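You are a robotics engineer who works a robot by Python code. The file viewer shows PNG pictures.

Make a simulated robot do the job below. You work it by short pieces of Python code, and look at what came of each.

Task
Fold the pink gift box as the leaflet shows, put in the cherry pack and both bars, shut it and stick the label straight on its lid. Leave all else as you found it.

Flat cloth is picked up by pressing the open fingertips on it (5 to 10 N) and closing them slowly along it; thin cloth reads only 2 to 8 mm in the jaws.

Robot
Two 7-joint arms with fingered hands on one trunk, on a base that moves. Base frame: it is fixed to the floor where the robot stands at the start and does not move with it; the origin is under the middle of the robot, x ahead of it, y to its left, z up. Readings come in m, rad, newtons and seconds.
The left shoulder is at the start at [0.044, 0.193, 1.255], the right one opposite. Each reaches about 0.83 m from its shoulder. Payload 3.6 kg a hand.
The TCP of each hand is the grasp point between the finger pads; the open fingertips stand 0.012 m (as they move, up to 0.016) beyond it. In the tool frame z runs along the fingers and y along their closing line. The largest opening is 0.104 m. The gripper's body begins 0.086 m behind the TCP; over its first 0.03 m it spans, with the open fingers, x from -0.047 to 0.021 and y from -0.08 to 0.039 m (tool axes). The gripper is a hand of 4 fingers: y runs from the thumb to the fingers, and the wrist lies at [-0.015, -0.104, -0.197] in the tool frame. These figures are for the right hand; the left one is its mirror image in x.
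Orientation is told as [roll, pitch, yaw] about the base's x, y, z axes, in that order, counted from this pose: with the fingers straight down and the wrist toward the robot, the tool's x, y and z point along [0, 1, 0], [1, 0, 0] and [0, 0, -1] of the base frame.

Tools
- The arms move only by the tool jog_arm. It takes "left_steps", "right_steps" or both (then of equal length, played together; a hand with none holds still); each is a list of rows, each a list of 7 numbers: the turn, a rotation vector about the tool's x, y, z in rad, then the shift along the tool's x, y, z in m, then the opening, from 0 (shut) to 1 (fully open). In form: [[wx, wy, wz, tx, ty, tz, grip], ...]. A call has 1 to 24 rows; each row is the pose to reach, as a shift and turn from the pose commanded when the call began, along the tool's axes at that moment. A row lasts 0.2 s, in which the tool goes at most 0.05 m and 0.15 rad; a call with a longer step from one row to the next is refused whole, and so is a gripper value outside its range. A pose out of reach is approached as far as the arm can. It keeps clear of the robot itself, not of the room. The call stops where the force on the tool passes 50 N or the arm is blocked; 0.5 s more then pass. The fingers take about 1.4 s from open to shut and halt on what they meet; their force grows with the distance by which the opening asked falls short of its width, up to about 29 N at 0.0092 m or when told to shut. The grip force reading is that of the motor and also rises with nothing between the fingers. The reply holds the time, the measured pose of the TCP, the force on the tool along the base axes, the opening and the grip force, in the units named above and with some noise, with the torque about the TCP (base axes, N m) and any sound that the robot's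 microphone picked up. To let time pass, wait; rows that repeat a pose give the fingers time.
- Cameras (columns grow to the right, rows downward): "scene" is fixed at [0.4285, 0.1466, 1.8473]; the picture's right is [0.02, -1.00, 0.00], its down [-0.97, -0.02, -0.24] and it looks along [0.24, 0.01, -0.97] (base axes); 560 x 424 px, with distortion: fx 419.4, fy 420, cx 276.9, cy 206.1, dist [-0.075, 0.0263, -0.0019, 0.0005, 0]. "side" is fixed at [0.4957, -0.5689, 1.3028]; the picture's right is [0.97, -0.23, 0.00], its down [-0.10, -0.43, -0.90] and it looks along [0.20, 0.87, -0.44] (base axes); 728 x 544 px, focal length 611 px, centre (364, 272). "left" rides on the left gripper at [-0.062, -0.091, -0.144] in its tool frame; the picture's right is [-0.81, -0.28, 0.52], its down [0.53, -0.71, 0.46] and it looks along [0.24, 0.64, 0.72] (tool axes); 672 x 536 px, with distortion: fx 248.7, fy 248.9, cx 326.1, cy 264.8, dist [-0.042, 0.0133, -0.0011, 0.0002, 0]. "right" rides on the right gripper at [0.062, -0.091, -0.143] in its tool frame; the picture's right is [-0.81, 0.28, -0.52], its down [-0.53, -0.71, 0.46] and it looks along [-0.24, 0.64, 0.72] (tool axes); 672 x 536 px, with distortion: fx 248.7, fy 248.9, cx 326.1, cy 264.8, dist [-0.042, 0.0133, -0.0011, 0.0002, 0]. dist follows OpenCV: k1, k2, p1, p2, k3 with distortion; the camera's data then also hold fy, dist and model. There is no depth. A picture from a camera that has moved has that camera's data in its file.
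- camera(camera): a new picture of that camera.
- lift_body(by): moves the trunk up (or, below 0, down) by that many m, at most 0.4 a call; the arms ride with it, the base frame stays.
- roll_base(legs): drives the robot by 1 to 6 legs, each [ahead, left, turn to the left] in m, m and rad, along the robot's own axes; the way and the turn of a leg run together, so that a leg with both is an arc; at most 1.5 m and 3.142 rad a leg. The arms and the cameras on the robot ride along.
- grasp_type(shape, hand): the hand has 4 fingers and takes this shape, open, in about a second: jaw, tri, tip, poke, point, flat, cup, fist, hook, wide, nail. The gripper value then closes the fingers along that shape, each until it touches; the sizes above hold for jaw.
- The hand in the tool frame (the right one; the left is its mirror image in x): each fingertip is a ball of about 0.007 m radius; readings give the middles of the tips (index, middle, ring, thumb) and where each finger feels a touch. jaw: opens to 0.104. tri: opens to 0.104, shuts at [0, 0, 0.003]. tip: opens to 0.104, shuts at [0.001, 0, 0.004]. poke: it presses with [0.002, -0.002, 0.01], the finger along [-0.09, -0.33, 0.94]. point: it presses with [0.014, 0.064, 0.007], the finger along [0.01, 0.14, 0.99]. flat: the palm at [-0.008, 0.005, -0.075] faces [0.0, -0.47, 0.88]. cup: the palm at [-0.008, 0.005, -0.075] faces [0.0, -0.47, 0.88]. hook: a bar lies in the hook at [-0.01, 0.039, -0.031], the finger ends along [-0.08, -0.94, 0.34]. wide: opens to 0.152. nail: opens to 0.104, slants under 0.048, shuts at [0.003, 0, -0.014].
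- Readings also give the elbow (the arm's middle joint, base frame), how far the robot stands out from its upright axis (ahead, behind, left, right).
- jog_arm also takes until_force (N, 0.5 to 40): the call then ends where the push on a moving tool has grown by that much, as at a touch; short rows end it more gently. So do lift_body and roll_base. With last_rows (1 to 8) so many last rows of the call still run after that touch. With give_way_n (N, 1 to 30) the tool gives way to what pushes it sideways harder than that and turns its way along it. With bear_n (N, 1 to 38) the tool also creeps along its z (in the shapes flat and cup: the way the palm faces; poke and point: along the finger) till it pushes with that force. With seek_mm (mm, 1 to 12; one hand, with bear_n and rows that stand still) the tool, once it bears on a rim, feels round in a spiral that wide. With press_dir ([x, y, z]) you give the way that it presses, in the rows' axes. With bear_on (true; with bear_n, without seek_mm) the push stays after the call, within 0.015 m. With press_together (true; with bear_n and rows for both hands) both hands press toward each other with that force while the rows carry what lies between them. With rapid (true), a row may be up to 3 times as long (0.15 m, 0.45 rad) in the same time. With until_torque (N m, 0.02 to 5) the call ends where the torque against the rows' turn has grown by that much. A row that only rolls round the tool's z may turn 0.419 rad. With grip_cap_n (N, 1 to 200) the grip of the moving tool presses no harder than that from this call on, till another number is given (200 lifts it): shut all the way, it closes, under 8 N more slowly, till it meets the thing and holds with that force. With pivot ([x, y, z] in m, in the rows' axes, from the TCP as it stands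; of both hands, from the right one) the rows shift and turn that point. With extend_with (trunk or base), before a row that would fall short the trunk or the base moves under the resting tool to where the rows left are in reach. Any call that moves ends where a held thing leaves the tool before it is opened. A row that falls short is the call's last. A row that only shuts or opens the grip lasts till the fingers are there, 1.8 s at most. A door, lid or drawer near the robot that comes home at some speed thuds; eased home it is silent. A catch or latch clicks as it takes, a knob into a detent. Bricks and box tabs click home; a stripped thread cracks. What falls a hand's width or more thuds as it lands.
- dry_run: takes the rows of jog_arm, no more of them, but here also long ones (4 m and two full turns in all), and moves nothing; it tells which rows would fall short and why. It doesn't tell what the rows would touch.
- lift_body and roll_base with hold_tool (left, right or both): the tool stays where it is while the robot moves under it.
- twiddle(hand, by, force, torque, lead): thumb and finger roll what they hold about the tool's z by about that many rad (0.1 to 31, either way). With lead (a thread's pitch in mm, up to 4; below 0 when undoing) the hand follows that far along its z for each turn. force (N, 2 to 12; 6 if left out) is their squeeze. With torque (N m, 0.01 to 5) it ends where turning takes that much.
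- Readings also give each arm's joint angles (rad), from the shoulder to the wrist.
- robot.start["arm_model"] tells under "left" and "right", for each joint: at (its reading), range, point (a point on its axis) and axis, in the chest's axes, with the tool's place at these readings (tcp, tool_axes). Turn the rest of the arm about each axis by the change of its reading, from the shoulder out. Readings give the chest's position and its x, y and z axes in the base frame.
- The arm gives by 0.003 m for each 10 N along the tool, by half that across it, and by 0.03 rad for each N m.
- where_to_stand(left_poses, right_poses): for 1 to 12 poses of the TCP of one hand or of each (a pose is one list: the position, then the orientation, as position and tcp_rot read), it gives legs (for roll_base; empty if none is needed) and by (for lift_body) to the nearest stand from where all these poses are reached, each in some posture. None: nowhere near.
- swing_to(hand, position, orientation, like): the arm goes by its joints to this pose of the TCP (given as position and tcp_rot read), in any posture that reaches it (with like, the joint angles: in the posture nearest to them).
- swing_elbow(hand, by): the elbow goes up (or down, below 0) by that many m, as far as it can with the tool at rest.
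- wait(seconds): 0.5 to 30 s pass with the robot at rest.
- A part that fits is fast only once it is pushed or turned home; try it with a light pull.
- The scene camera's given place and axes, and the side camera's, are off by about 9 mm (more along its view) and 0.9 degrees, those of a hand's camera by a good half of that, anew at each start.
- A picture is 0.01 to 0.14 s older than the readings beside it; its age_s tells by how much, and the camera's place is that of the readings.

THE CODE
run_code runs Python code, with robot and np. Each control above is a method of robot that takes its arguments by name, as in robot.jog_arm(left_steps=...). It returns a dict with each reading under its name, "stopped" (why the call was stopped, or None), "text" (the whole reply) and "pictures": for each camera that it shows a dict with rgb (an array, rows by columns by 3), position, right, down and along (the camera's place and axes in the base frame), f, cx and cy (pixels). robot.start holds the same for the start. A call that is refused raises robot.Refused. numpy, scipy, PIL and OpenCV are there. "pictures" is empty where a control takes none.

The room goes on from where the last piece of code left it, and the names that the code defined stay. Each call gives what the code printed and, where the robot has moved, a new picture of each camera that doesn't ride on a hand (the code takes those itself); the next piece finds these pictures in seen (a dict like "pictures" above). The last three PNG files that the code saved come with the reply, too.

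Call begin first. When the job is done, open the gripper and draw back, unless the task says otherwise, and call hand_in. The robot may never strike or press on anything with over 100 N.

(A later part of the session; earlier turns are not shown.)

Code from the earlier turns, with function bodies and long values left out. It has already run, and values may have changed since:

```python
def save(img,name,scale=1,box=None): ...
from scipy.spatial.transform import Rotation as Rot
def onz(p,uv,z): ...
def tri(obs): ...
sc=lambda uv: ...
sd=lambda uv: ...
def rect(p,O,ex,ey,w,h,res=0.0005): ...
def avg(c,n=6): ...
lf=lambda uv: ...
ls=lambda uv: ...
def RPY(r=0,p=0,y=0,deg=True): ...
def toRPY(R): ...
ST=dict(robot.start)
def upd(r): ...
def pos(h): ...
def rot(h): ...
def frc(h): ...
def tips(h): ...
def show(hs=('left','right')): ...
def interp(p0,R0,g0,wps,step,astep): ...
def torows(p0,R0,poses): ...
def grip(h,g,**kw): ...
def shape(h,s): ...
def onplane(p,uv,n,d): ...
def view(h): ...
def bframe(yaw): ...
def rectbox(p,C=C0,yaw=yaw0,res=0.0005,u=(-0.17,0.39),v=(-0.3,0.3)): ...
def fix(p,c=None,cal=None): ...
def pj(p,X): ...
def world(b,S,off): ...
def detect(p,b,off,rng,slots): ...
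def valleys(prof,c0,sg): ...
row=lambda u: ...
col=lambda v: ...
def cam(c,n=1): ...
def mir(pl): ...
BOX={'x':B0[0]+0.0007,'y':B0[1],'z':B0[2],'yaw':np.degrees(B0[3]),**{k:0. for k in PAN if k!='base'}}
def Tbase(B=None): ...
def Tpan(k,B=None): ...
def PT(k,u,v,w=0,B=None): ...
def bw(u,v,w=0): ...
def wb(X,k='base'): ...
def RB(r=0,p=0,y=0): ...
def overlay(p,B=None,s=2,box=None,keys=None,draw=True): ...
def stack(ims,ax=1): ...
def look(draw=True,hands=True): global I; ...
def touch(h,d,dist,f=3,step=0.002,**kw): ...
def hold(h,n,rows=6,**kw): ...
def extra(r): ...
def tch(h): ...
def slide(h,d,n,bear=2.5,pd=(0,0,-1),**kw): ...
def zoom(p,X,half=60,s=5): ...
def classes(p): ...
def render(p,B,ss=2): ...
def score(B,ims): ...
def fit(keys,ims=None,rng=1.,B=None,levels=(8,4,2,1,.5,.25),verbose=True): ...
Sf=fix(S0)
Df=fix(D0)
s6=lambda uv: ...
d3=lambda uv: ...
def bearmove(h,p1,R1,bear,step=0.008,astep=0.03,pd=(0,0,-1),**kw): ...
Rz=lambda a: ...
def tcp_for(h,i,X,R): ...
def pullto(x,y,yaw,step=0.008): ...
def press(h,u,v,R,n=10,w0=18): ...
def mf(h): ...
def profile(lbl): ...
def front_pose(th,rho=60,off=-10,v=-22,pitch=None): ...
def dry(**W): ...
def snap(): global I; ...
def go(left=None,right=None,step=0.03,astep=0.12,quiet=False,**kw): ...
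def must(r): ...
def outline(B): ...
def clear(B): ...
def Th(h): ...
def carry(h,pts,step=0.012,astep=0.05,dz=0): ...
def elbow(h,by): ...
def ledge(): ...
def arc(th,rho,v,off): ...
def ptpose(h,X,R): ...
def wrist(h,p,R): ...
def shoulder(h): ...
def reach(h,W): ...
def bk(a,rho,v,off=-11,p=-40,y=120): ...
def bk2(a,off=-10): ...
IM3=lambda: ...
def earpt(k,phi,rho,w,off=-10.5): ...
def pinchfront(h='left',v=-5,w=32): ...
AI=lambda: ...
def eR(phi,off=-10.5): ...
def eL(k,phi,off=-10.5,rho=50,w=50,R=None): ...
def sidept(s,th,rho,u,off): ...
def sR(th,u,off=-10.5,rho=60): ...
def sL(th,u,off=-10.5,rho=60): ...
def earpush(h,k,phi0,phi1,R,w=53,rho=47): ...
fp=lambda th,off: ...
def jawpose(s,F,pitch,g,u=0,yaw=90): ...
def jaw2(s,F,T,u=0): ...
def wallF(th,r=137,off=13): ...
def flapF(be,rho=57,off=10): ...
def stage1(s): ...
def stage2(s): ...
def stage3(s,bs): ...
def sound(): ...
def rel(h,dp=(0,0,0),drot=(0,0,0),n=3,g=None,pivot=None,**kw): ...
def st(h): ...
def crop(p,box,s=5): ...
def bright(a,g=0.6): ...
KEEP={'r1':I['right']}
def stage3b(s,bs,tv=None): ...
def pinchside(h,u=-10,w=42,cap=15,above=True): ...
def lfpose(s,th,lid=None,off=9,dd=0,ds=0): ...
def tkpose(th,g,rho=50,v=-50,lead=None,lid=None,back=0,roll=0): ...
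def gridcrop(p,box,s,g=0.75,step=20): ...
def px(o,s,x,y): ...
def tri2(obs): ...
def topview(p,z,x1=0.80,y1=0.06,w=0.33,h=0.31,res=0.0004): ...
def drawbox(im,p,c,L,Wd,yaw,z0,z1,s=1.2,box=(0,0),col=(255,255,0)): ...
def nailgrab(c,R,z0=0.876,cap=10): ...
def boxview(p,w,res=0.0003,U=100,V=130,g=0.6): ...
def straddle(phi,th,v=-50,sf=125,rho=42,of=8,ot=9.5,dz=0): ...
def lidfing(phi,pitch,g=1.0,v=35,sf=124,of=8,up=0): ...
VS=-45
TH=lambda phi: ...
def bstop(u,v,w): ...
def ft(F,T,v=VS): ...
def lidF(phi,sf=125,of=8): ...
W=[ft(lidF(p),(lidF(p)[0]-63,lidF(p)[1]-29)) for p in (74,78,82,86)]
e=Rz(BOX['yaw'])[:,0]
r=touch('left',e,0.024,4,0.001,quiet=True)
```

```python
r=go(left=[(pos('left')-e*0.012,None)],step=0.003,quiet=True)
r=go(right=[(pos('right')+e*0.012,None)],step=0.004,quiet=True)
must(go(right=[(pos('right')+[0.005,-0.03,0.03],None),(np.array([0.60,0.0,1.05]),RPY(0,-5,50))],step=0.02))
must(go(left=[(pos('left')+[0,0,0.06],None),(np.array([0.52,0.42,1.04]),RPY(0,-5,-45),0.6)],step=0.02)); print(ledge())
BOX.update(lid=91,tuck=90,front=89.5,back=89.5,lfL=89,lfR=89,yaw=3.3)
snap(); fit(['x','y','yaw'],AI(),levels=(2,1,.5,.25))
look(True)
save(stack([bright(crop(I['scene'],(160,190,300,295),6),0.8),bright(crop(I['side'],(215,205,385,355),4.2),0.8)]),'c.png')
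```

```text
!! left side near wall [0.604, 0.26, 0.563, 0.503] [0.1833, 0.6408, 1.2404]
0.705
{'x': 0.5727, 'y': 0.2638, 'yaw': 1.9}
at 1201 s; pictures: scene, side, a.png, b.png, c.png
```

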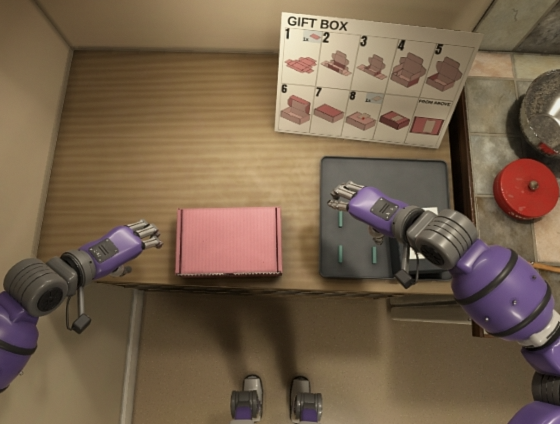

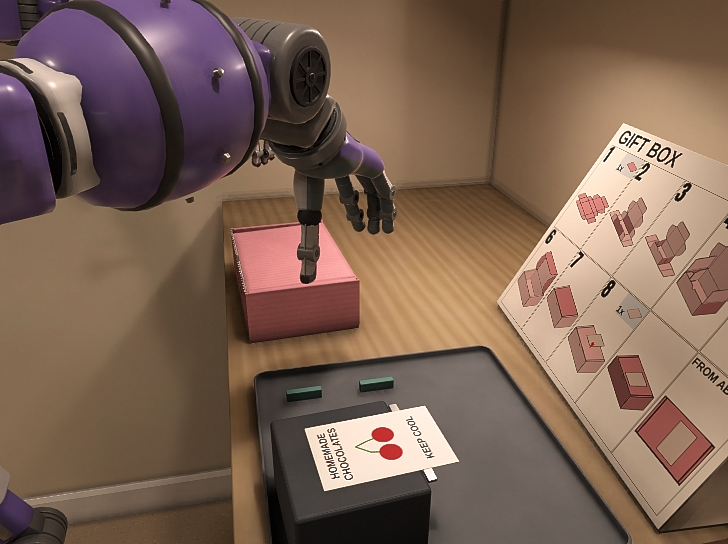

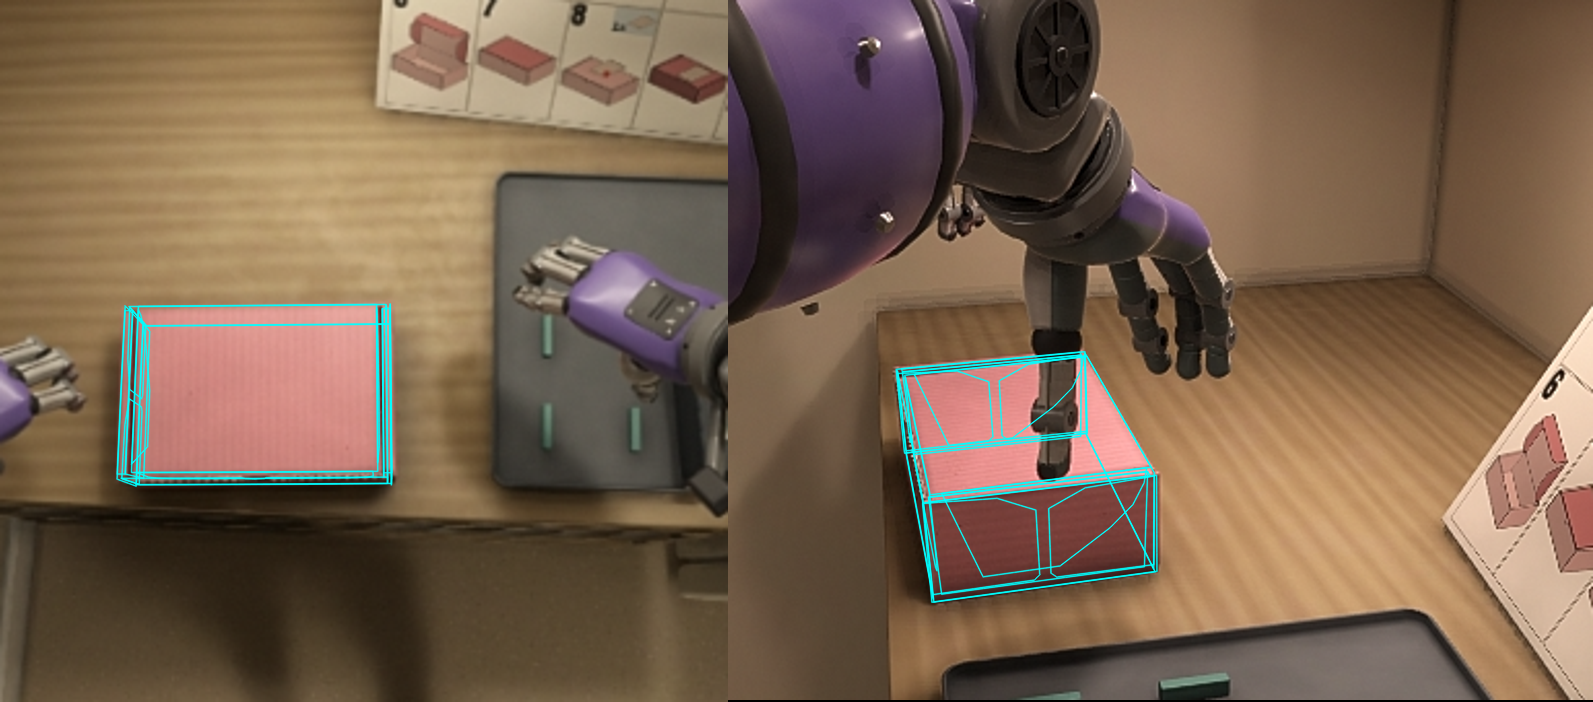

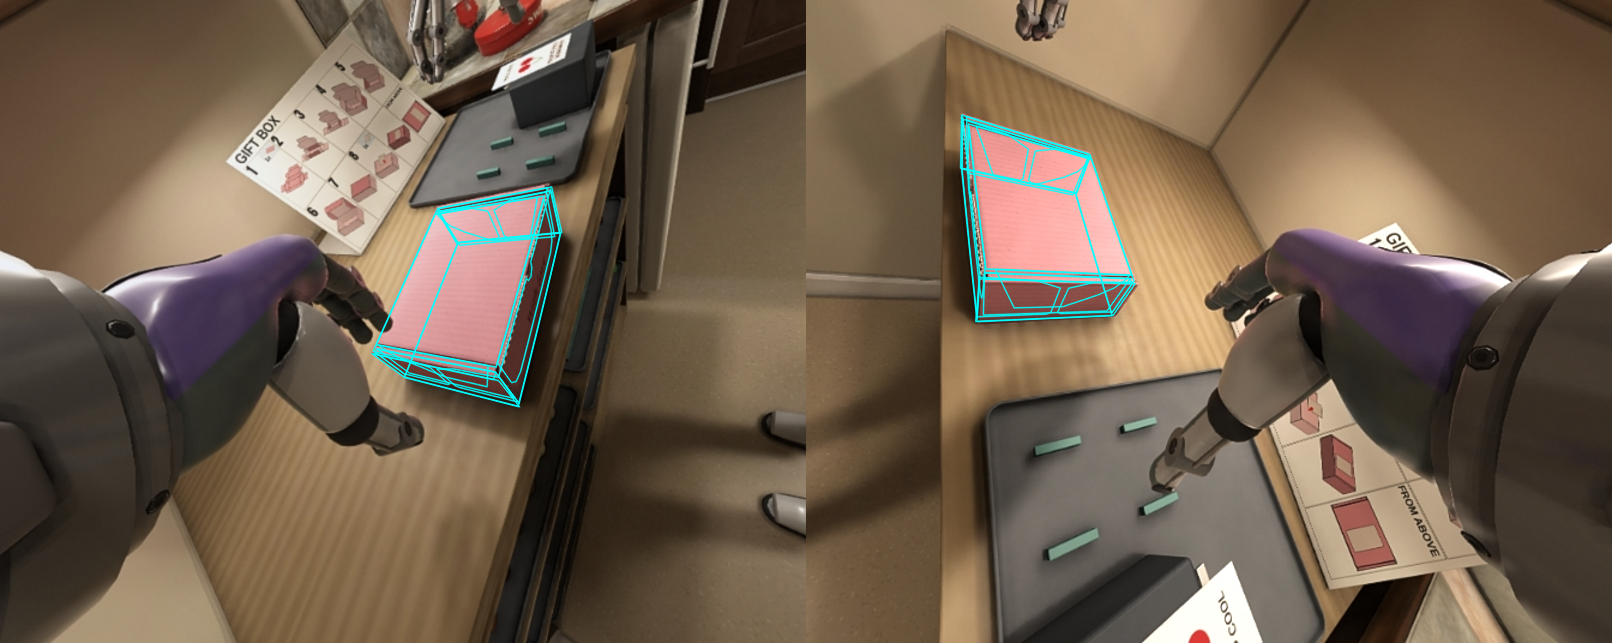

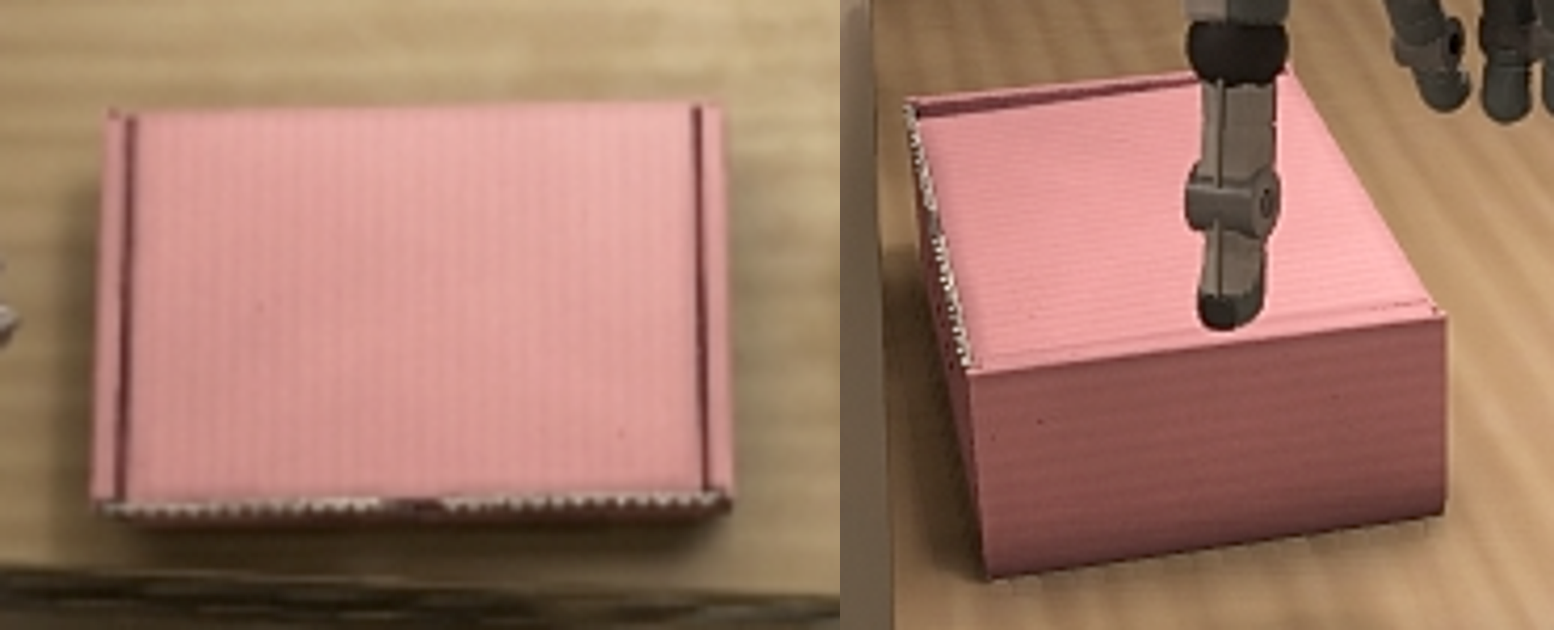

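```python
from scipy.optimize import least_squares
AM=robot.start['arm_model']
def chest(rx=None,ry=None,dz=0):
    p=np.array(ST['chest position'],float).copy(); A=np.array(ST['chest axes'],float).T
    if rx is not None: p[:2]+=np.array([rx,ry])-np.array(ST['robot x, y, heading'][:2])
    p[2]+=dz; return p,A
def fk(h,q,ch=None):
    M=AM[h]; R=np.eye(3); t=np.zeros(3); pts=[]
    for a,p,ax,qi in zip(M['at'],M['point'],M['axis'],q):
        p=np.array(p); pts.append(R@p+t); Ri=Rot.from_rotvec(np.array(ax)/np.linalg.norm(ax)*(qi-a)).as_matrix(); t=t+R@(p-Ri@p); R=R@Ri
    c,A=ch or chest()
    return A@(R@np.array(M['tcp'])+t)+c, A@R@np.array(M['tool_axes']).T, np.array(pts)@A.T+c
for h in ('left','right'):
    p,R,pts=fk(h,ST[h+'_joint angles']); print(h,(p-pos(h)).round(4),np.abs(R-rot(h)).max().round(3),pts[3].round(3),ST[h+'_elbow'])
def iks(h,p,R,ch=None,n=25,q0=None,seed=0):
    rg=np.array(AM[h]['range']); rs=np.random.RandomState(seed); out=[]; mid=rg.mean(1); half=(rg[:,1]-rg[:,0])/2
    def f(q):
        P_,R_,_=fk(h,q,ch); return np.r_[(P_-p)*10,Rot.from_matrix(R_@R.T).as_rotvec(),0.01*((q-mid)/half)**3]
    for i in range(n):
        s=least_squares(f,np.clip(q0,rg[:,0]+.01,rg[:,1]-.01) if q0 is not None and i==0 else rs.uniform(rg[:,0],rg[:,1]),bounds=(rg[:,0],rg[:,1]),max_nfev=80)
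        if np.abs(s.fun[:6]).max()<0.01: out.append((float(np.min(np.minimum(s.x-rg[:,0],rg[:,1]-s.x))),s.x))
    out.sort(key=lambda x:-x[0]); U=[]
    for m,q in out:
        if all(np.abs(q-u[1]).max()>0.8 for u in U): U.append((m,q))
    return U
def palmup(az,tilt=0):
    z=np.array([np.cos(np.radians(az)),np.sin(np.radians(az)),0]); y=np.array([0,0,-1.]); return np.stack([np.cross(y,z),y,z],1)
PP=np.array([0.644,-0.15,0.941])
for h,az,rb in [('left',-135,(0.22,-0.05)),('left',-150,(0.26,-0.05)),('right',-90,(0.12,0.15)),('right',-110,(0.2,0.2)),('right',-135,(0.25,0.2))]:
    ch=chest(*rb); print(h,az,rb)
    for m,q in iks(h,PP,palmup(az),ch,n=14)[:3]: print('   margin',round(m,2),q.round(2),'elbow',fk(h,q,ch)[2][3].round(2))
save(stack([gridcrop(KEEP['lab1'],(0,140,330,360),3),gridcrop(Df,(260,390,480,544),4)]),'a.png')
```

```text
left [ 0.0007  0.0023 -0.0011] 0.001 [0.184 0.644 1.24 ] [0.1833, 0.6408, 1.2404]
right [-0.0005  0.0016 -0.0015] 0.002 [ 0.312 -0.287  1.227] [0.3137, -0.2858, 1.2259]
left -135 (0.22, -0.05)
   margin 0.57 [ 1.49  0.16 -1.52  0.89 -0.94  1.43 -1.8 ] elbow [0.55 0.17 1.13]
   margin 0.48 [ 1.39  0.15 -1.28  0.89  1.97 -1.53  1.39] elbow [0.54 0.17 1.11]
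left -150 (0.26, -0.05)
   margin 0.44 [ 1.52  0.07 -1.62  0.83 -0.92  1.57 -1.96] elbow [0.6  0.14 1.14]
   margin 0.36 [ 1.44  0.06 -1.42  0.83  2.03 -1.65  1.23] elbow [0.59 0.14 1.12]
right -90 (0.12, 0.15)
   margin 0.26 [ 1.75  0.31 -2.07  1.11 -2.05  1.74  2.5 ] elbow [ 0.47 -0.11  1.19]
   margin 0.21 [ 0.96 -0.13 -0.09  1.11 -0.99 -1.79 -1.63] elbow [0.37 0.   1.02]
   margin 0.2 [ 0.96 -0.21  0.04  1.11  2.01  1.72  1.47] elbow [0.37 0.02 1.02]
right -110 (0.2, 0.2)
   margin 0.19 [ 1.79  0.48 -2.13  1.24 -1.84  1.81  2.75] elbow [ 0.53 -0.11  1.21]
   margin 0.16 [ 0.91 -0.2   0.24  1.24 -1.26 -1.84 -1.63] elbow [0.44 0.07 1.01]
   margin 0.16 [ 0.92 -0.24  0.3   1.24  1.83  1.8   1.5 ] elbow [0.44 0.08 1.02]
right -135 (0.25, 0.2)
   margin 0.1 [ 1.1  -0.3   0.7   1.12 -1.56 -1.88 -1.4 ] elbow [0.52 0.09 1.05]
   margin 0.08 [ 1.12 -0.32  0.77  1.12  1.52  1.84  1.74] elbow [0.53 0.09 1.06]
   margin 0.06 [ 1.8   0.51 -2.19  1.12 -1.52  1.84  2.95] elbow [ 0.58 -0.12  1.21]
at 1201 s; pictures: a.png
```

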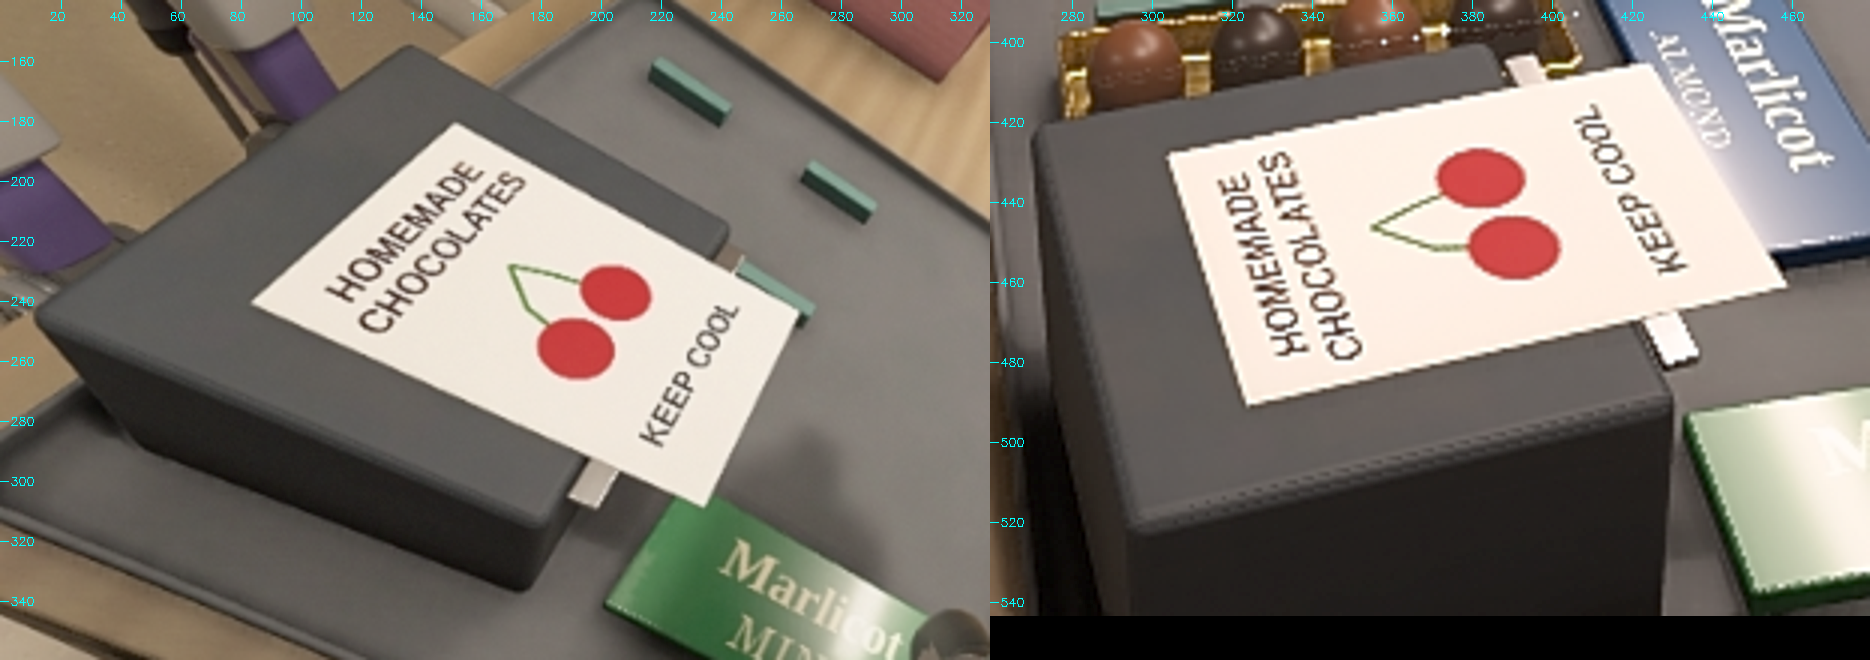

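```python
Q={'NL':((456,123),(177,154)),'NR':((250,301),(257,406)),'FR':((707,507),(797,287)),'FL':((801,311),(662,62)),
'plateRfar':((598,505),(706,354)),'plateRnear':((570,493),(675,363)),'plateLfar':((748,254),(545,55)),'dispFR':((545,522),(682,398)),'dispFL':((732,222),(500,45)),'dispNL':((408,45),(42,122))}
LB={}
for k,(a,b) in Q.items():
    X,e_=tri([(KEEP['lab1'],px((0,140),3,*a)),(Df,px((260,390),4,*b))]); LB[k]=X; print(k,X.round(4),np.round(np.array(e_)*1000,1), onz(Df,px((260,390),4,*b),0.941).round(4))
for k,uv in {'NL':(409,258),'NR':(443.5,258.5),'FR':(438,207.5),'FL':(404,208.5)}.items(): print(k,onz(Sf,uv,0.941).round(4))
print(ST['stands out'],ST['robot x, y, heading'])
```

```text
NL [ 0.5384 -0.1381  0.9422] [0.1 0.1] [ 0.5386 -0.1365  0.941 ]
NR [ 0.543  -0.2141  0.9421] [0.2 0.2] [ 0.5433 -0.2133  0.941 ]
FR [ 0.6576 -0.2063  0.9408] [0. 0.] [ 0.6575 -0.2065  0.941 ]
FL [ 0.6525 -0.132   0.943 ] [0.4 0.4] [ 0.6536 -0.13    0.941 ]
plateRfar [ 0.6333 -0.2191  0.94  ] [0.1 0.1] [ 0.6329 -0.2201  0.941 ]
plateRnear [ 0.6262 -0.2199  0.9402] [0.4 0.4] [ 0.6261 -0.221   0.941 ]
plateLfar [ 0.6277 -0.1208  0.9408] [0.1 0.1] [ 0.6276 -0.1213  0.941 ]
dispFR [ 0.625  -0.2287  0.9396] [0.1 0.1] [ 0.6245 -0.2301  0.941 ]
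dispFL [ 0.6179 -0.1141  0.9413] [1.1 1.1] [ 0.6183 -0.1152  0.941 ]
dispNL [ 0.5107 -0.1202  0.941 ] [1. 1.] [ 0.5104 -0.1188  0.941 ]
NL [ 0.54   -0.1373  0.941 ]
NR [ 0.5402 -0.2145  0.941 ]
FR [ 0.6561 -0.2097  0.941 ]
FL [ 0.652  -0.1313  0.941 ]
[0.604, 0.26, 0.563, 0.503] [0.0654, 0.142, -0.003]
at 1201 s; pictures: none, as the robot has not moved
```

```python
import inspect,time
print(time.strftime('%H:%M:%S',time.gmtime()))
show()
I=snap()
for k in I: print(k, I[k]['rgb'].shape)
save(I['scene']['rgb'],'a.png'); save(I['side']['rgb'],'b.png'); save(I['right']['rgb'],'c.png')
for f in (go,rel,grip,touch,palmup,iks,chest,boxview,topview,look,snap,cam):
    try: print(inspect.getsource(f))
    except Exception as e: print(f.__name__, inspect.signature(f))
```

```text
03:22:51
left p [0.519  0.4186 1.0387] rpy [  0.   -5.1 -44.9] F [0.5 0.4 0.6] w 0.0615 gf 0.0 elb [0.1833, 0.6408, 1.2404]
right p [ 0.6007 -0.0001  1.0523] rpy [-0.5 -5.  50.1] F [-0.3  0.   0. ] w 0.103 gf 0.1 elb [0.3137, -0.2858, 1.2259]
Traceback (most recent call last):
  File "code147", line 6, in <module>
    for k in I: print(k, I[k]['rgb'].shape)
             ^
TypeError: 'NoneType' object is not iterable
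at 1201 s; pictures: none, as the robot has not moved
```

```python
I={}
snap()
for k in I: print(k, I[k]['rgb'].shape)
save(I['scene']['rgb'],'a.png'); save(I['side']['rgb'],'b.png'); save(I['right']['rgb'],'c.png')
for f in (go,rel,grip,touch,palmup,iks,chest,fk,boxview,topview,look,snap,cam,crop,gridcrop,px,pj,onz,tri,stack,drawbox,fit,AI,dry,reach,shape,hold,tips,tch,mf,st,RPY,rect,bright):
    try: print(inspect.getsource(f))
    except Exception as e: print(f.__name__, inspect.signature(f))
print(BOX)
```

```text
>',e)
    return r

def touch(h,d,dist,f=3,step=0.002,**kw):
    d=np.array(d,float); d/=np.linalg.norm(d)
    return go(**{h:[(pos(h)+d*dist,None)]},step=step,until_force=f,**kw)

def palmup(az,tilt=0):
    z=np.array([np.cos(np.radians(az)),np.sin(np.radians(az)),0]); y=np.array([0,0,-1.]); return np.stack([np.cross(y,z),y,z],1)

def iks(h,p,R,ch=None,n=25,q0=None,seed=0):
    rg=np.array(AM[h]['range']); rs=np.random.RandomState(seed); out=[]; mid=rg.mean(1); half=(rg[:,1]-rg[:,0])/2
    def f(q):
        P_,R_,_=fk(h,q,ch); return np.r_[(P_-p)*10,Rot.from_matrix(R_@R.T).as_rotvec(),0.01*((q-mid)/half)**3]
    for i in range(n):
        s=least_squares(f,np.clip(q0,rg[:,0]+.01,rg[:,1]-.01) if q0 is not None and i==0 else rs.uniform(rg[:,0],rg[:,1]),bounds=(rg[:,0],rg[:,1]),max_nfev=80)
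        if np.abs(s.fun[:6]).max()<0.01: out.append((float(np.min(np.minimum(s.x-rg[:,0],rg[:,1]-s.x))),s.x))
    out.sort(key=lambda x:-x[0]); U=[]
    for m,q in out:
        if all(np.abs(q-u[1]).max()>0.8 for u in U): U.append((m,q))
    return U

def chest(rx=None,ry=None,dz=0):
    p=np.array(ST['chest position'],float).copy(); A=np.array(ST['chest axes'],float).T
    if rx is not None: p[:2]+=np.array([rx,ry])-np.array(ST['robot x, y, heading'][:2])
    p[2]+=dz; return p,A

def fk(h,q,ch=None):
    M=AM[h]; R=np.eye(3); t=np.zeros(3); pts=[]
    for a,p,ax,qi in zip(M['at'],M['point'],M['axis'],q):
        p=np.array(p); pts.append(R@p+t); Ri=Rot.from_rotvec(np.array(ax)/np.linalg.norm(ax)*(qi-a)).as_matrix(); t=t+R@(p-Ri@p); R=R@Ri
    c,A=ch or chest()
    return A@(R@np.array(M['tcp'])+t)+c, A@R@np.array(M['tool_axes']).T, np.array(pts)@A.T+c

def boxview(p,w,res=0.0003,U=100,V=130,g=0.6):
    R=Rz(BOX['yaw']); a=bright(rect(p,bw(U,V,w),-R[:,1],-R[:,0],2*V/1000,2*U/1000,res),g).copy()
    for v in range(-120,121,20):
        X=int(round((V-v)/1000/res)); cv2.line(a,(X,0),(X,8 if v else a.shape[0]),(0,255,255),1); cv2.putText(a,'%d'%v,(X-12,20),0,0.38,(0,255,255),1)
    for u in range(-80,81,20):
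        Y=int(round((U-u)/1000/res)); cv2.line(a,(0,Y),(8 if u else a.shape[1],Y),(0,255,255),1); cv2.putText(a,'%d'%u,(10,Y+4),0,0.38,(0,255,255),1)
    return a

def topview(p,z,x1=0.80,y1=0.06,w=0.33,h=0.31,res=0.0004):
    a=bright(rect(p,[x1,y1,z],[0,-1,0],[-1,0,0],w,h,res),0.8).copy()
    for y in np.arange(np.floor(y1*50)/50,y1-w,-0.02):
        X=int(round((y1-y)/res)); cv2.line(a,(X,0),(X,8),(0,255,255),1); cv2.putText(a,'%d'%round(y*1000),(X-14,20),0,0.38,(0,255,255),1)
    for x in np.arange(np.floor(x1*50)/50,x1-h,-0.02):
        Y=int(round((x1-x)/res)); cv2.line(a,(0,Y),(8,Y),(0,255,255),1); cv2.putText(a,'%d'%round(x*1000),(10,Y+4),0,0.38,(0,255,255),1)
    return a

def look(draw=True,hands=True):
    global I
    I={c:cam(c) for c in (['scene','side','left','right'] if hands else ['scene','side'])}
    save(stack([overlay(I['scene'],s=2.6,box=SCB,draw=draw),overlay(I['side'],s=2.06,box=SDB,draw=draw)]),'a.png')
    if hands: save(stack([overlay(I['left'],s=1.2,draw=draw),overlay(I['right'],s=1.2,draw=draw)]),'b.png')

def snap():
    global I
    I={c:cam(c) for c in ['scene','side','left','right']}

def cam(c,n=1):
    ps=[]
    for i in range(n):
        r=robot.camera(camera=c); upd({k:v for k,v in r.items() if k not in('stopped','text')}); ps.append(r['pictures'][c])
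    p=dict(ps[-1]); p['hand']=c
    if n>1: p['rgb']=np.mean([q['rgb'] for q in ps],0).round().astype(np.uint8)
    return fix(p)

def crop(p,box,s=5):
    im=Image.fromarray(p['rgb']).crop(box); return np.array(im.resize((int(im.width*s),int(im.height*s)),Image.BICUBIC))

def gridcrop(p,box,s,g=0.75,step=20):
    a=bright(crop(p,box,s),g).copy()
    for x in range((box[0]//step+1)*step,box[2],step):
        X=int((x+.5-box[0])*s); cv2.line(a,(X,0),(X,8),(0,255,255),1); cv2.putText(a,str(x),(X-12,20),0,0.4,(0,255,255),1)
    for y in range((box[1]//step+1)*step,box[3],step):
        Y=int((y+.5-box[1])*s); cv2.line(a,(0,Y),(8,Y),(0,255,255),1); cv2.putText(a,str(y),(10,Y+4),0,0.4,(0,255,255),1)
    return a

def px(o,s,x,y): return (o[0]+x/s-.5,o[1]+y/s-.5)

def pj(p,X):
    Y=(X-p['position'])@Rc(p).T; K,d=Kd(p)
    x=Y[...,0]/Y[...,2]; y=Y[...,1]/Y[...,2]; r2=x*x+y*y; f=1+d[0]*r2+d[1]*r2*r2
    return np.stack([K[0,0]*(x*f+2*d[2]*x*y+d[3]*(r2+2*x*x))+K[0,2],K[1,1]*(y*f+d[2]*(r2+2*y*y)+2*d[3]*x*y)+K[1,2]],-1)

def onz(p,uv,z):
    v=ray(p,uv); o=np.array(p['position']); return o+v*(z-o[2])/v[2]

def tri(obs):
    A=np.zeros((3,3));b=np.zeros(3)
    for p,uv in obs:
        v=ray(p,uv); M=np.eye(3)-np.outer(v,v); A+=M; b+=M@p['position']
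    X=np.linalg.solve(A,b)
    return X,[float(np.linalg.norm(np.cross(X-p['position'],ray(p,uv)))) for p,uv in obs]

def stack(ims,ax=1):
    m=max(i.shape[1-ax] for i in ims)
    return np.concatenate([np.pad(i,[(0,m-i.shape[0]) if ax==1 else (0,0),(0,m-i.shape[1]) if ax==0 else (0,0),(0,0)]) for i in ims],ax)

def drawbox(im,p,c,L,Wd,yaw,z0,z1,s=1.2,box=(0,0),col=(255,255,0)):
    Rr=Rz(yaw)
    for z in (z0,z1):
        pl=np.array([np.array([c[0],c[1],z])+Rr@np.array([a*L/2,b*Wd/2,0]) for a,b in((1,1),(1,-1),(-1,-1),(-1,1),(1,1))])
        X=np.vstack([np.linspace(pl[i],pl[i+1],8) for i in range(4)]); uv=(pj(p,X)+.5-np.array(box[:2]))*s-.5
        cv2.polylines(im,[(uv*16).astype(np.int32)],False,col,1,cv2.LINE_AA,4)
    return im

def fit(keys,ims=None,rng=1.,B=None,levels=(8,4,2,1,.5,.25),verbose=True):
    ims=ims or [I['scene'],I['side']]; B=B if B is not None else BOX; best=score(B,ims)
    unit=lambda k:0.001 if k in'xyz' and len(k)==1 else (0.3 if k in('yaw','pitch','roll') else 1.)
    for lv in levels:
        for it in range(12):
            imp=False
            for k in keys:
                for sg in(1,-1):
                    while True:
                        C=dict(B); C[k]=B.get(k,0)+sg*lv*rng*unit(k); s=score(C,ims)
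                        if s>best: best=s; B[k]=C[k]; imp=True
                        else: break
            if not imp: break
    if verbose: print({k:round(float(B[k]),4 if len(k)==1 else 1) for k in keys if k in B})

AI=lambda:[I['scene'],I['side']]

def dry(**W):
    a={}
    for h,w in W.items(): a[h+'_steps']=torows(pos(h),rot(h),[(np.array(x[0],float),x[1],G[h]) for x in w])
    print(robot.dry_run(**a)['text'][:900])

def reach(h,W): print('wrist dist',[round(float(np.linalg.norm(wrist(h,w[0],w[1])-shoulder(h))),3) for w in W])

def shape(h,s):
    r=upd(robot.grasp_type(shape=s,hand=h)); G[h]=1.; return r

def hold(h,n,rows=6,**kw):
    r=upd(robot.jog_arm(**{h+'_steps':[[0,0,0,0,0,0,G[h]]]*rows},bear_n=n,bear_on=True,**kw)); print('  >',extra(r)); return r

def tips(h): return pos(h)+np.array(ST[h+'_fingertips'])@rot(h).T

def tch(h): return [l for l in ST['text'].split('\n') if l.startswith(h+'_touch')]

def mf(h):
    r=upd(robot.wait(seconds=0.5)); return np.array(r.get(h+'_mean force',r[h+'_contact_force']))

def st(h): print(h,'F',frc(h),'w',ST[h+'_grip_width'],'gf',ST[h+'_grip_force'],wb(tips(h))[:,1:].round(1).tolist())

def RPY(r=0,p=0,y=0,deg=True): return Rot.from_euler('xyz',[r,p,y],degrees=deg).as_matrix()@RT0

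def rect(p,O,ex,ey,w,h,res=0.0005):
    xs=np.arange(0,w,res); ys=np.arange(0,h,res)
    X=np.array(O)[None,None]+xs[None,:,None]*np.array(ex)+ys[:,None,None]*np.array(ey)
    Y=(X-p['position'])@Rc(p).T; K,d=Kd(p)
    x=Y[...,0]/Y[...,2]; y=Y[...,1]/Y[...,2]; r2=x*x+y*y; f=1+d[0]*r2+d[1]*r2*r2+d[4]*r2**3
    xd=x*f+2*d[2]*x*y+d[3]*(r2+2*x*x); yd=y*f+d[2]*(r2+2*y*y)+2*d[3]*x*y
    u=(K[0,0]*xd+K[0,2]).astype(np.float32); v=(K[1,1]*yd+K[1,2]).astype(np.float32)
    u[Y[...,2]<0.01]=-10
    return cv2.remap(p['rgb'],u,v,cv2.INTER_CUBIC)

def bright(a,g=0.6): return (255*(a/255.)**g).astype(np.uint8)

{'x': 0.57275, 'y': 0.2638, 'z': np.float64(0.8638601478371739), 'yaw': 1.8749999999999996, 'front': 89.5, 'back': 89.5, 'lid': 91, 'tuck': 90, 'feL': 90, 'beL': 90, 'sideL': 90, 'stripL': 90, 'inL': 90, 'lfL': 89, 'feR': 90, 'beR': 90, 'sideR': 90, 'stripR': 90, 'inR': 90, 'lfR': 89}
at 1201 s; pictures: a.png, b.png, c.png
```

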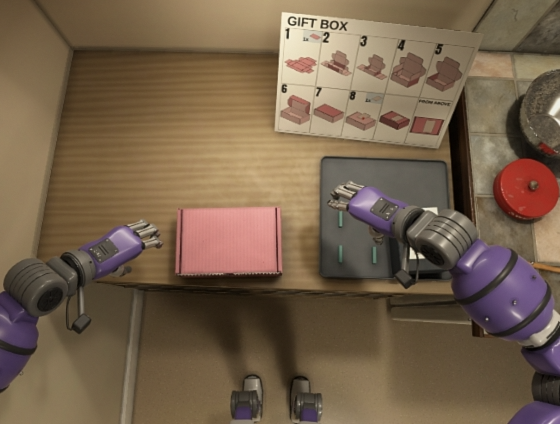

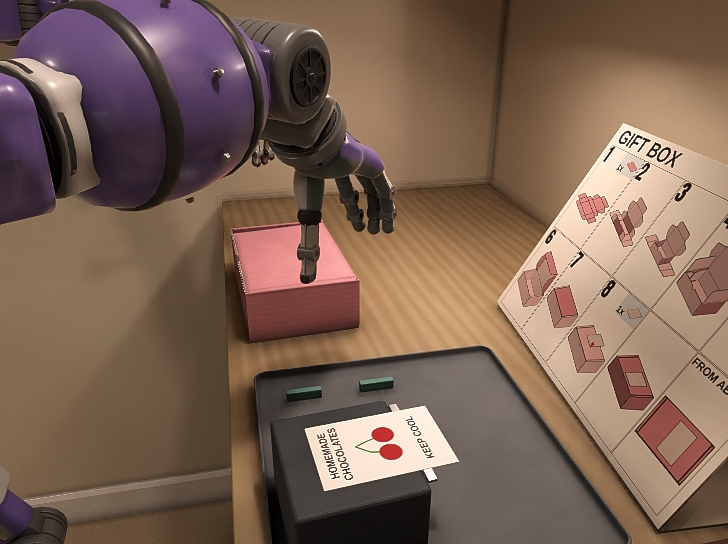

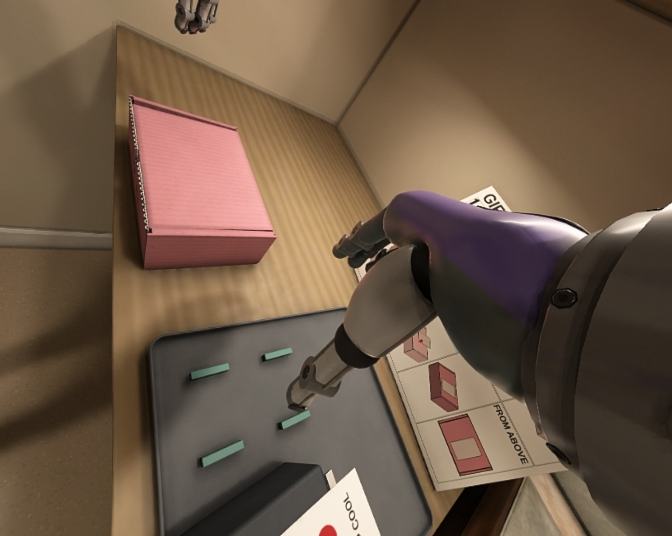

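```python
print(type(KEEP), list(KEEP) if isinstance(KEEP,dict) else len(KEEP)); print(LB)
p=cam('right',4); s=cam('side',4); sc=cam('scene',4)
save(stack([crop(p,(390,330,560,500),5),crop(s,(560,280,728,520),3.6)]),'a.png')
save(crop(sc,(330,80,460,145),10),'b.png')
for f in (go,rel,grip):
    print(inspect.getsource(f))
```

```text
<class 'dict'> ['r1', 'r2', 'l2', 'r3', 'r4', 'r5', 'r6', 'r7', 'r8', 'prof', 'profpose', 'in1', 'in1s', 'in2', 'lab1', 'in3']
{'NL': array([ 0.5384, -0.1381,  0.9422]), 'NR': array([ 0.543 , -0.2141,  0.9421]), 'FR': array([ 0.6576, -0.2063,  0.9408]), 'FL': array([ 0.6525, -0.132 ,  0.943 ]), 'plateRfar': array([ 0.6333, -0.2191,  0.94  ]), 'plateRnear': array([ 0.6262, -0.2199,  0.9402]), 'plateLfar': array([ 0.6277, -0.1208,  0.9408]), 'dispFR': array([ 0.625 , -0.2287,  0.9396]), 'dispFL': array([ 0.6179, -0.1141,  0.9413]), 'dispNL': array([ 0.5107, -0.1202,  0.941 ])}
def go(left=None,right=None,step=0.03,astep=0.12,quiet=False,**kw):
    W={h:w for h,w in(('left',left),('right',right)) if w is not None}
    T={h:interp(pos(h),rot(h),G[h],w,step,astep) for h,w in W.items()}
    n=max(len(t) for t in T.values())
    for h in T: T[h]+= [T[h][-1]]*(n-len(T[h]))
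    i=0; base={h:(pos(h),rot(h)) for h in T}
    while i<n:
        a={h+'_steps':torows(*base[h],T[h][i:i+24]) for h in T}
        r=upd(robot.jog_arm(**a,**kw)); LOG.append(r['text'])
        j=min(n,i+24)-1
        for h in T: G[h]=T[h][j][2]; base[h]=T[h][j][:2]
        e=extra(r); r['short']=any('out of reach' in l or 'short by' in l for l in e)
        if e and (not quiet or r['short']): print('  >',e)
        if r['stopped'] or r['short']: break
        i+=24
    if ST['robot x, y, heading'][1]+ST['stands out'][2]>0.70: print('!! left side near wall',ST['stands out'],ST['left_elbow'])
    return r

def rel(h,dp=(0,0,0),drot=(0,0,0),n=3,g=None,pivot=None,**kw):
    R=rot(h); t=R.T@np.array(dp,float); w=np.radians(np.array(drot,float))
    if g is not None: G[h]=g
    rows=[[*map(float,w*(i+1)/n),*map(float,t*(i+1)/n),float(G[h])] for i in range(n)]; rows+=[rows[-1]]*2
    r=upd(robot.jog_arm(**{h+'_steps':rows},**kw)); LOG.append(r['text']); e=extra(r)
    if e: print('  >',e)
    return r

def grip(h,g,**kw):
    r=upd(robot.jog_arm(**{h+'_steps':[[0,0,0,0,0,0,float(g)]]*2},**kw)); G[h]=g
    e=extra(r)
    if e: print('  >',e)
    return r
at 1201 s; pictures: a.png, b.png
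```

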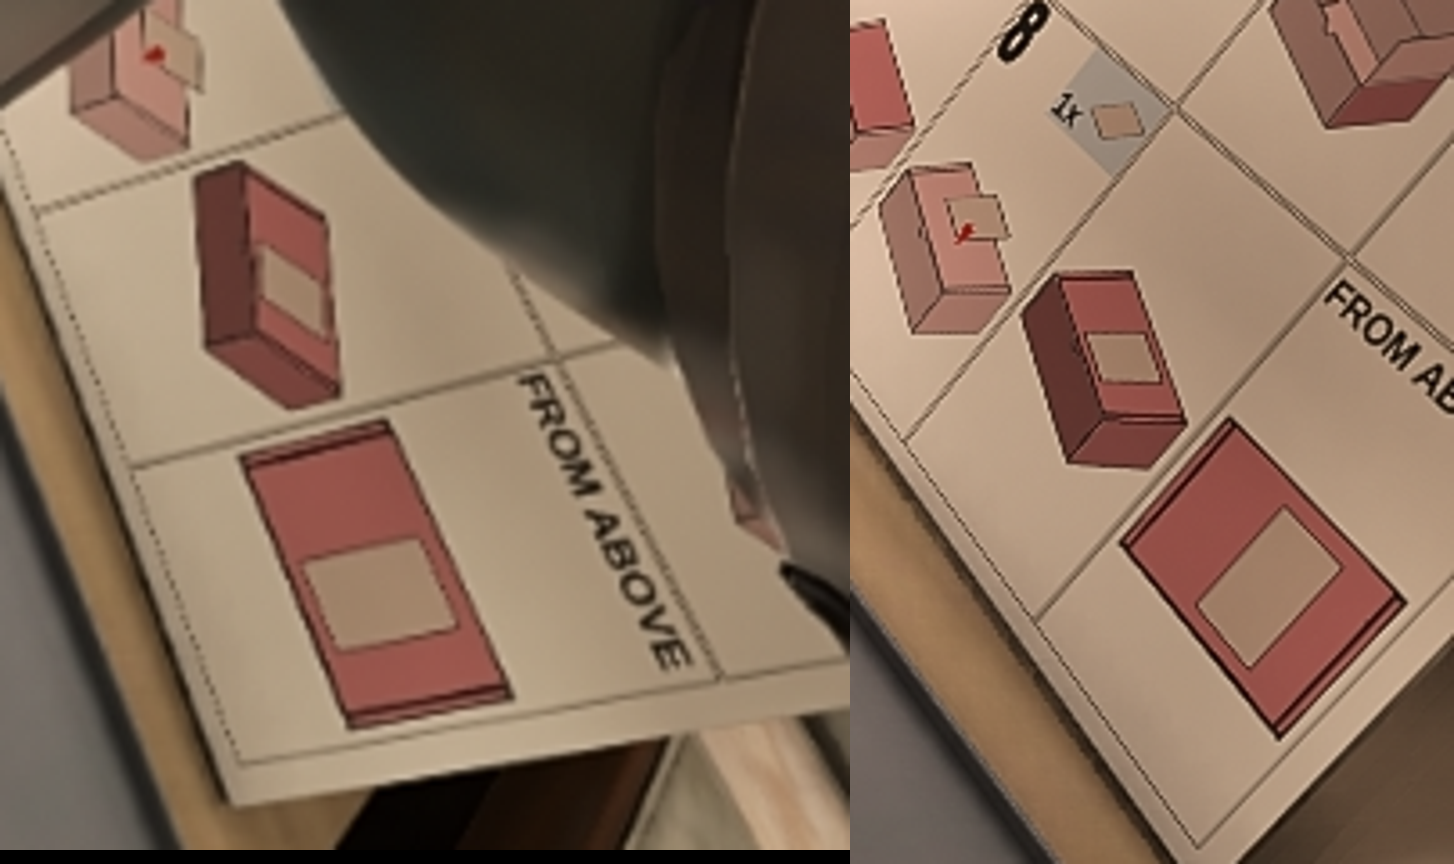

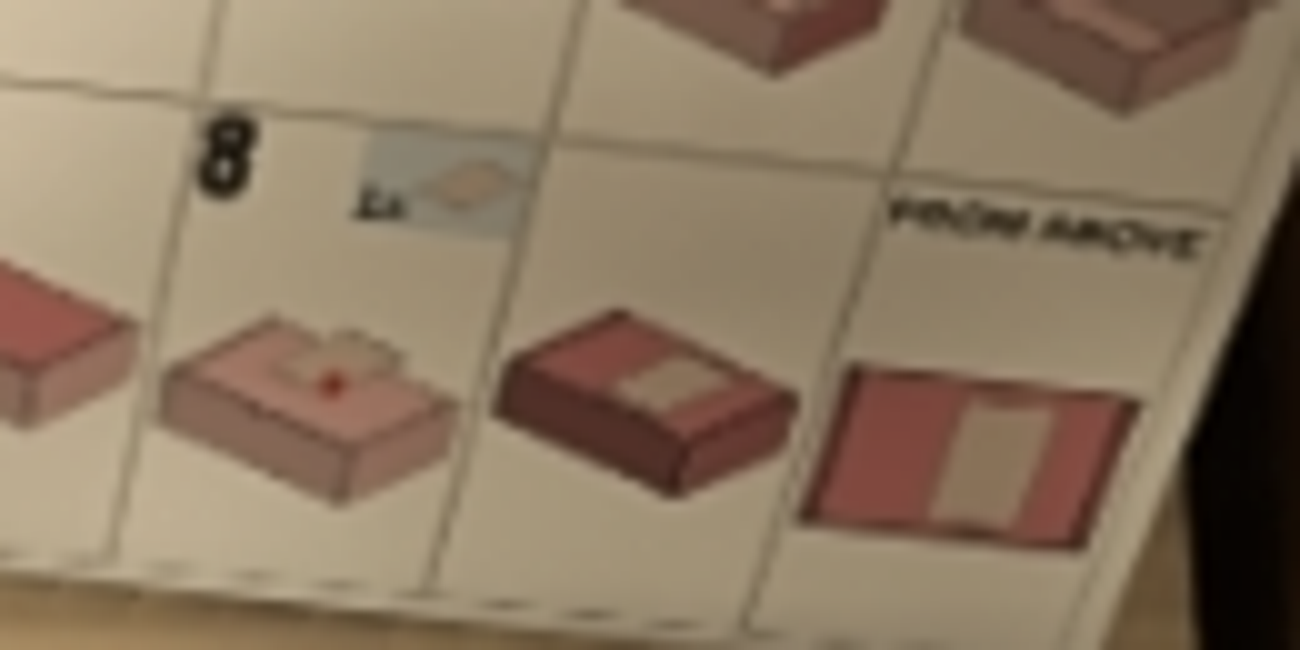

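```python
print(ST['chest position'],ST['chest axes'],ST['robot x, y, heading'],ST['stands out'])
print(np.round(AM['left']['range'],2).tolist()); print(np.round(AM['right']['range'],2).tolist())
def chest2(rx,ry,hd,dz=0):
    b=np.array(ST['robot x, y, heading'],float); p=np.array(ST['chest position'],float)-[b[0],b[1],0]; A=np.array(ST['chest axes'],float).T
    R=Rz(hd-np.degrees(b[2])); return R@p+[rx,ry,dz],R@A
P=np.array([0.643,-0.148,0.941])
for (rx,ry,hd) in [(0.16,-0.05,0),(0.2,-0.05,0),(0.24,-0.05,0),(0.16,-0.05,-25),(0.16,0.05,-25),(0.2,0.05,-25),(0.2,-0.05,-25),(0.2,0.1,-45)]:
  for az in (-125,-140):
    U=iks('left',P,palmup(az),chest2(rx,ry,hd),n=10)
    print(rx,ry,hd,az,[(round(m,2),np.round(q,2).tolist(),np.round(fk('left',q,chest2(rx,ry,hd))[2][3],2).tolist()) for m,q in U[:2]])
```

```text
[0.0937, 0.1463, 1.261] [[0.9466, 0.0001, -0.3224], [-0.0002, 1.0, -0.0001], [0.3224, 0.0001, 0.9466]] [0.0654, 0.142, -0.003] [0.604, 0.26, 0.563, 0.503]
[[-1.15, 2.97], [-0.4, 2.57], [-2.57, 2.57], [0.03, 2.51], [-2.86, 2.86], [-2.01, 2.01], [-3.0, 3.0]]
[[-1.15, 2.97], [-0.4, 2.57], [-2.57, 2.57], [0.03, 2.51], [-2.86, 2.86], [-2.01, 2.01], [-3.0, 3.0]]
0.16 -0.05 0 -125 [(0.48, [1.5, 0.07, -1.46, 0.61, -0.94, 1.45, -1.83], [0.5, 0.14, 1.13]), (0.45, [1.41, 0.05, -1.16, 0.61, 1.91, -1.53, 1.35], [0.49, 0.14, 1.12])]
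0.16 -0.05 0 -140 []
0.2 -0.05 0 -125 [(0.65, [1.44, 0.25, -1.45, 1.01, -0.99, 1.3, -1.66], [0.53, 0.2, 1.12]), (0.59, [1.33, 0.22, -1.2, 1.01, 1.92, -1.42, 1.54], [0.51, 0.19, 1.1])]
0.2 -0.05 0 -140 [(0.35, [1.52, -0.05, -1.54, 0.45, -0.93, 1.64, -2.03], [0.54, 0.1, 1.14]), (0.31, [1.46, -0.06, -1.27, 0.45, 1.94, -1.7, 1.14], [0.53, 0.1, 1.13])]
0.24 -0.05 0 -125 [(0.76, [1.39, 0.35, -1.43, 1.27, -1.07, 1.22, -1.53], [0.55, 0.23, 1.11]), (0.62, [1.22, 0.31, -1.14, 1.27, 1.82, -1.38, 1.67], [0.53, 0.22, 1.07])]
0.24 -0.05 0 -140 [(0.55, [1.5, 0.16, -1.56, 0.93, -0.94, 1.46, -1.83], [0.57, 0.17, 1.13]), (0.46, [1.4, 0.15, -1.34, 0.93, 2.0, -1.55, 1.37], [0.56, 0.17, 1.11])]
0.16 -0.05 -25 -125 [(0.88, [1.4, 0.85, -1.46, 1.31, -0.82, 1.12, -1.67], [0.56, 0.22, 1.15]), (0.52, [0.96, 0.66, -0.63, 1.31, 1.76, -1.49, 1.66], [0.51, 0.2, 1.06])]
0.16 -0.05 -25 -140 [(0.56, [1.45, 0.66, -1.45, 1.01, -0.86, 1.44, -1.88], [0.57, 0.16, 1.14]), (0.45, [1.3, 0.63, -1.12, 1.01, 2.04, -1.55, 1.34], [0.56, 0.16, 1.11])]
0.16 0.05 -25 -125 [(0.97, [1.51, 0.59, -1.59, 1.14, -0.76, 1.04, -1.62], [0.58, 0.24, 1.15]), (0.66, [1.16, 0.48, -0.87, 1.14, 1.79, -1.34, 1.7], [0.54, 0.23, 1.07])]
0.16 0.05 -25 -140 [(0.57, [1.51, 0.36, -1.51, 0.7, -0.82, 1.43, -1.87], [0.57, 0.16, 1.14]), (0.43, [1.36, 0.31, -1.01, 0.7, 1.88, -1.58, 1.35], [0.56, 0.16, 1.11])]
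0.2 0.05 -25 -125 [(0.94, [1.28, 0.64, -1.25, 1.36, -1.11, 1.07, -1.4], [0.6, 0.26, 1.11]), (0.73, [1.07, 0.54, -0.86, 1.36, 1.75, -1.28, 1.82], [0.57, 0.25, 1.06])]
0.2 0.05 -25 -140 [(0.71, [1.46, 0.49, -1.47, 1.04, -0.89, 1.29, -1.72], [0.61, 0.21, 1.13]), (0.55, [1.27, 0.43, -1.06, 1.04, 1.92, -1.46, 1.51], [0.59, 0.2, 1.09])]
0.2 -0.05 -25 -125 [(0.99, [1.43, 0.93, -1.56, 1.52, -0.81, 0.98, -1.63], [0.59, 0.24, 1.16]), (0.6, [0.85, 0.72, -0.62, 1.52, 1.76, -1.41, 1.75], [0.54, 0.22, 1.05])]
0.2 -0.05 -25 -140 [(0.69, [1.42, 0.77, -1.47, 1.27, -0.87, 1.31, -1.78], [0.61, 0.2, 1.14]), (0.47, [1.12, 0.68, -0.91, 1.27, 1.91, -1.54, 1.49], [0.58, 0.19, 1.09])]
0.2 0.1 -45 -125 [(0.94, [1.28, 1.03, -1.39, 1.58, -0.9, 0.78, -1.41], [0.66, 0.28, 1.15]), (0.85, [1.02, 0.98, -1.01, 1.58, 2.02, -0.91, 1.85], [0.64, 0.28, 1.11])]
0.2 0.1 -45 -140 [(0.92, [1.39, 0.9, -1.46, 1.32, -0.8, 1.08, -1.66], [0.67, 0.23, 1.15]), (0.5, [0.89, 0.65, -0.48, 1.32, 1.69, -1.51, 1.69], [0.61, 0.22, 1.05])]
at 1201 s; pictures: none, as the robot has not moved
```

```python
r=go(left=[((0.50,0.40,1.12),RPY(0,-5,-45)),((0.49,0.35,1.12),RPY(0,-15,-30))],right=[((0.58,-0.04,1.09),RPY(0,-5,40)),((0.47,-0.20,1.09),RPY(0,-10,15)),((0.39,-0.26,1.05),RPY(0,-15,0))]); show()
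snap(); KEEP['pre']=dict(I)
save(stack([crop(I['scene'],(0,0,560,424),1.4),crop(I['right'],(0,0,672,536),1.1)]),'a.png')
sc=cam('scene',5); KEEP['pre_sc']=sc; save(boxview(sc,71),'b.png')
```

```text
!! left side near wall [0.484, 0.26, 0.568, 0.543] [0.1668, 0.6502, 1.2564]
left p [0.4892 0.3509 1.1204] rpy [ -0.1 -15.4 -29.9] F [-0.4  0.  -0.2] w 0.0615 gf 0.0 elb [0.1668, 0.6502, 1.2564]
right p [ 0.3897 -0.2585  1.0486] rpy [  0.1 -15.2   0.1] F [-0.8 -0.6  0.1] w 0.103 gf 0.2 elb [-0.0429, -0.319, 1.269]
at 1204 s; pictures: scene, side, a.png, b.png
```

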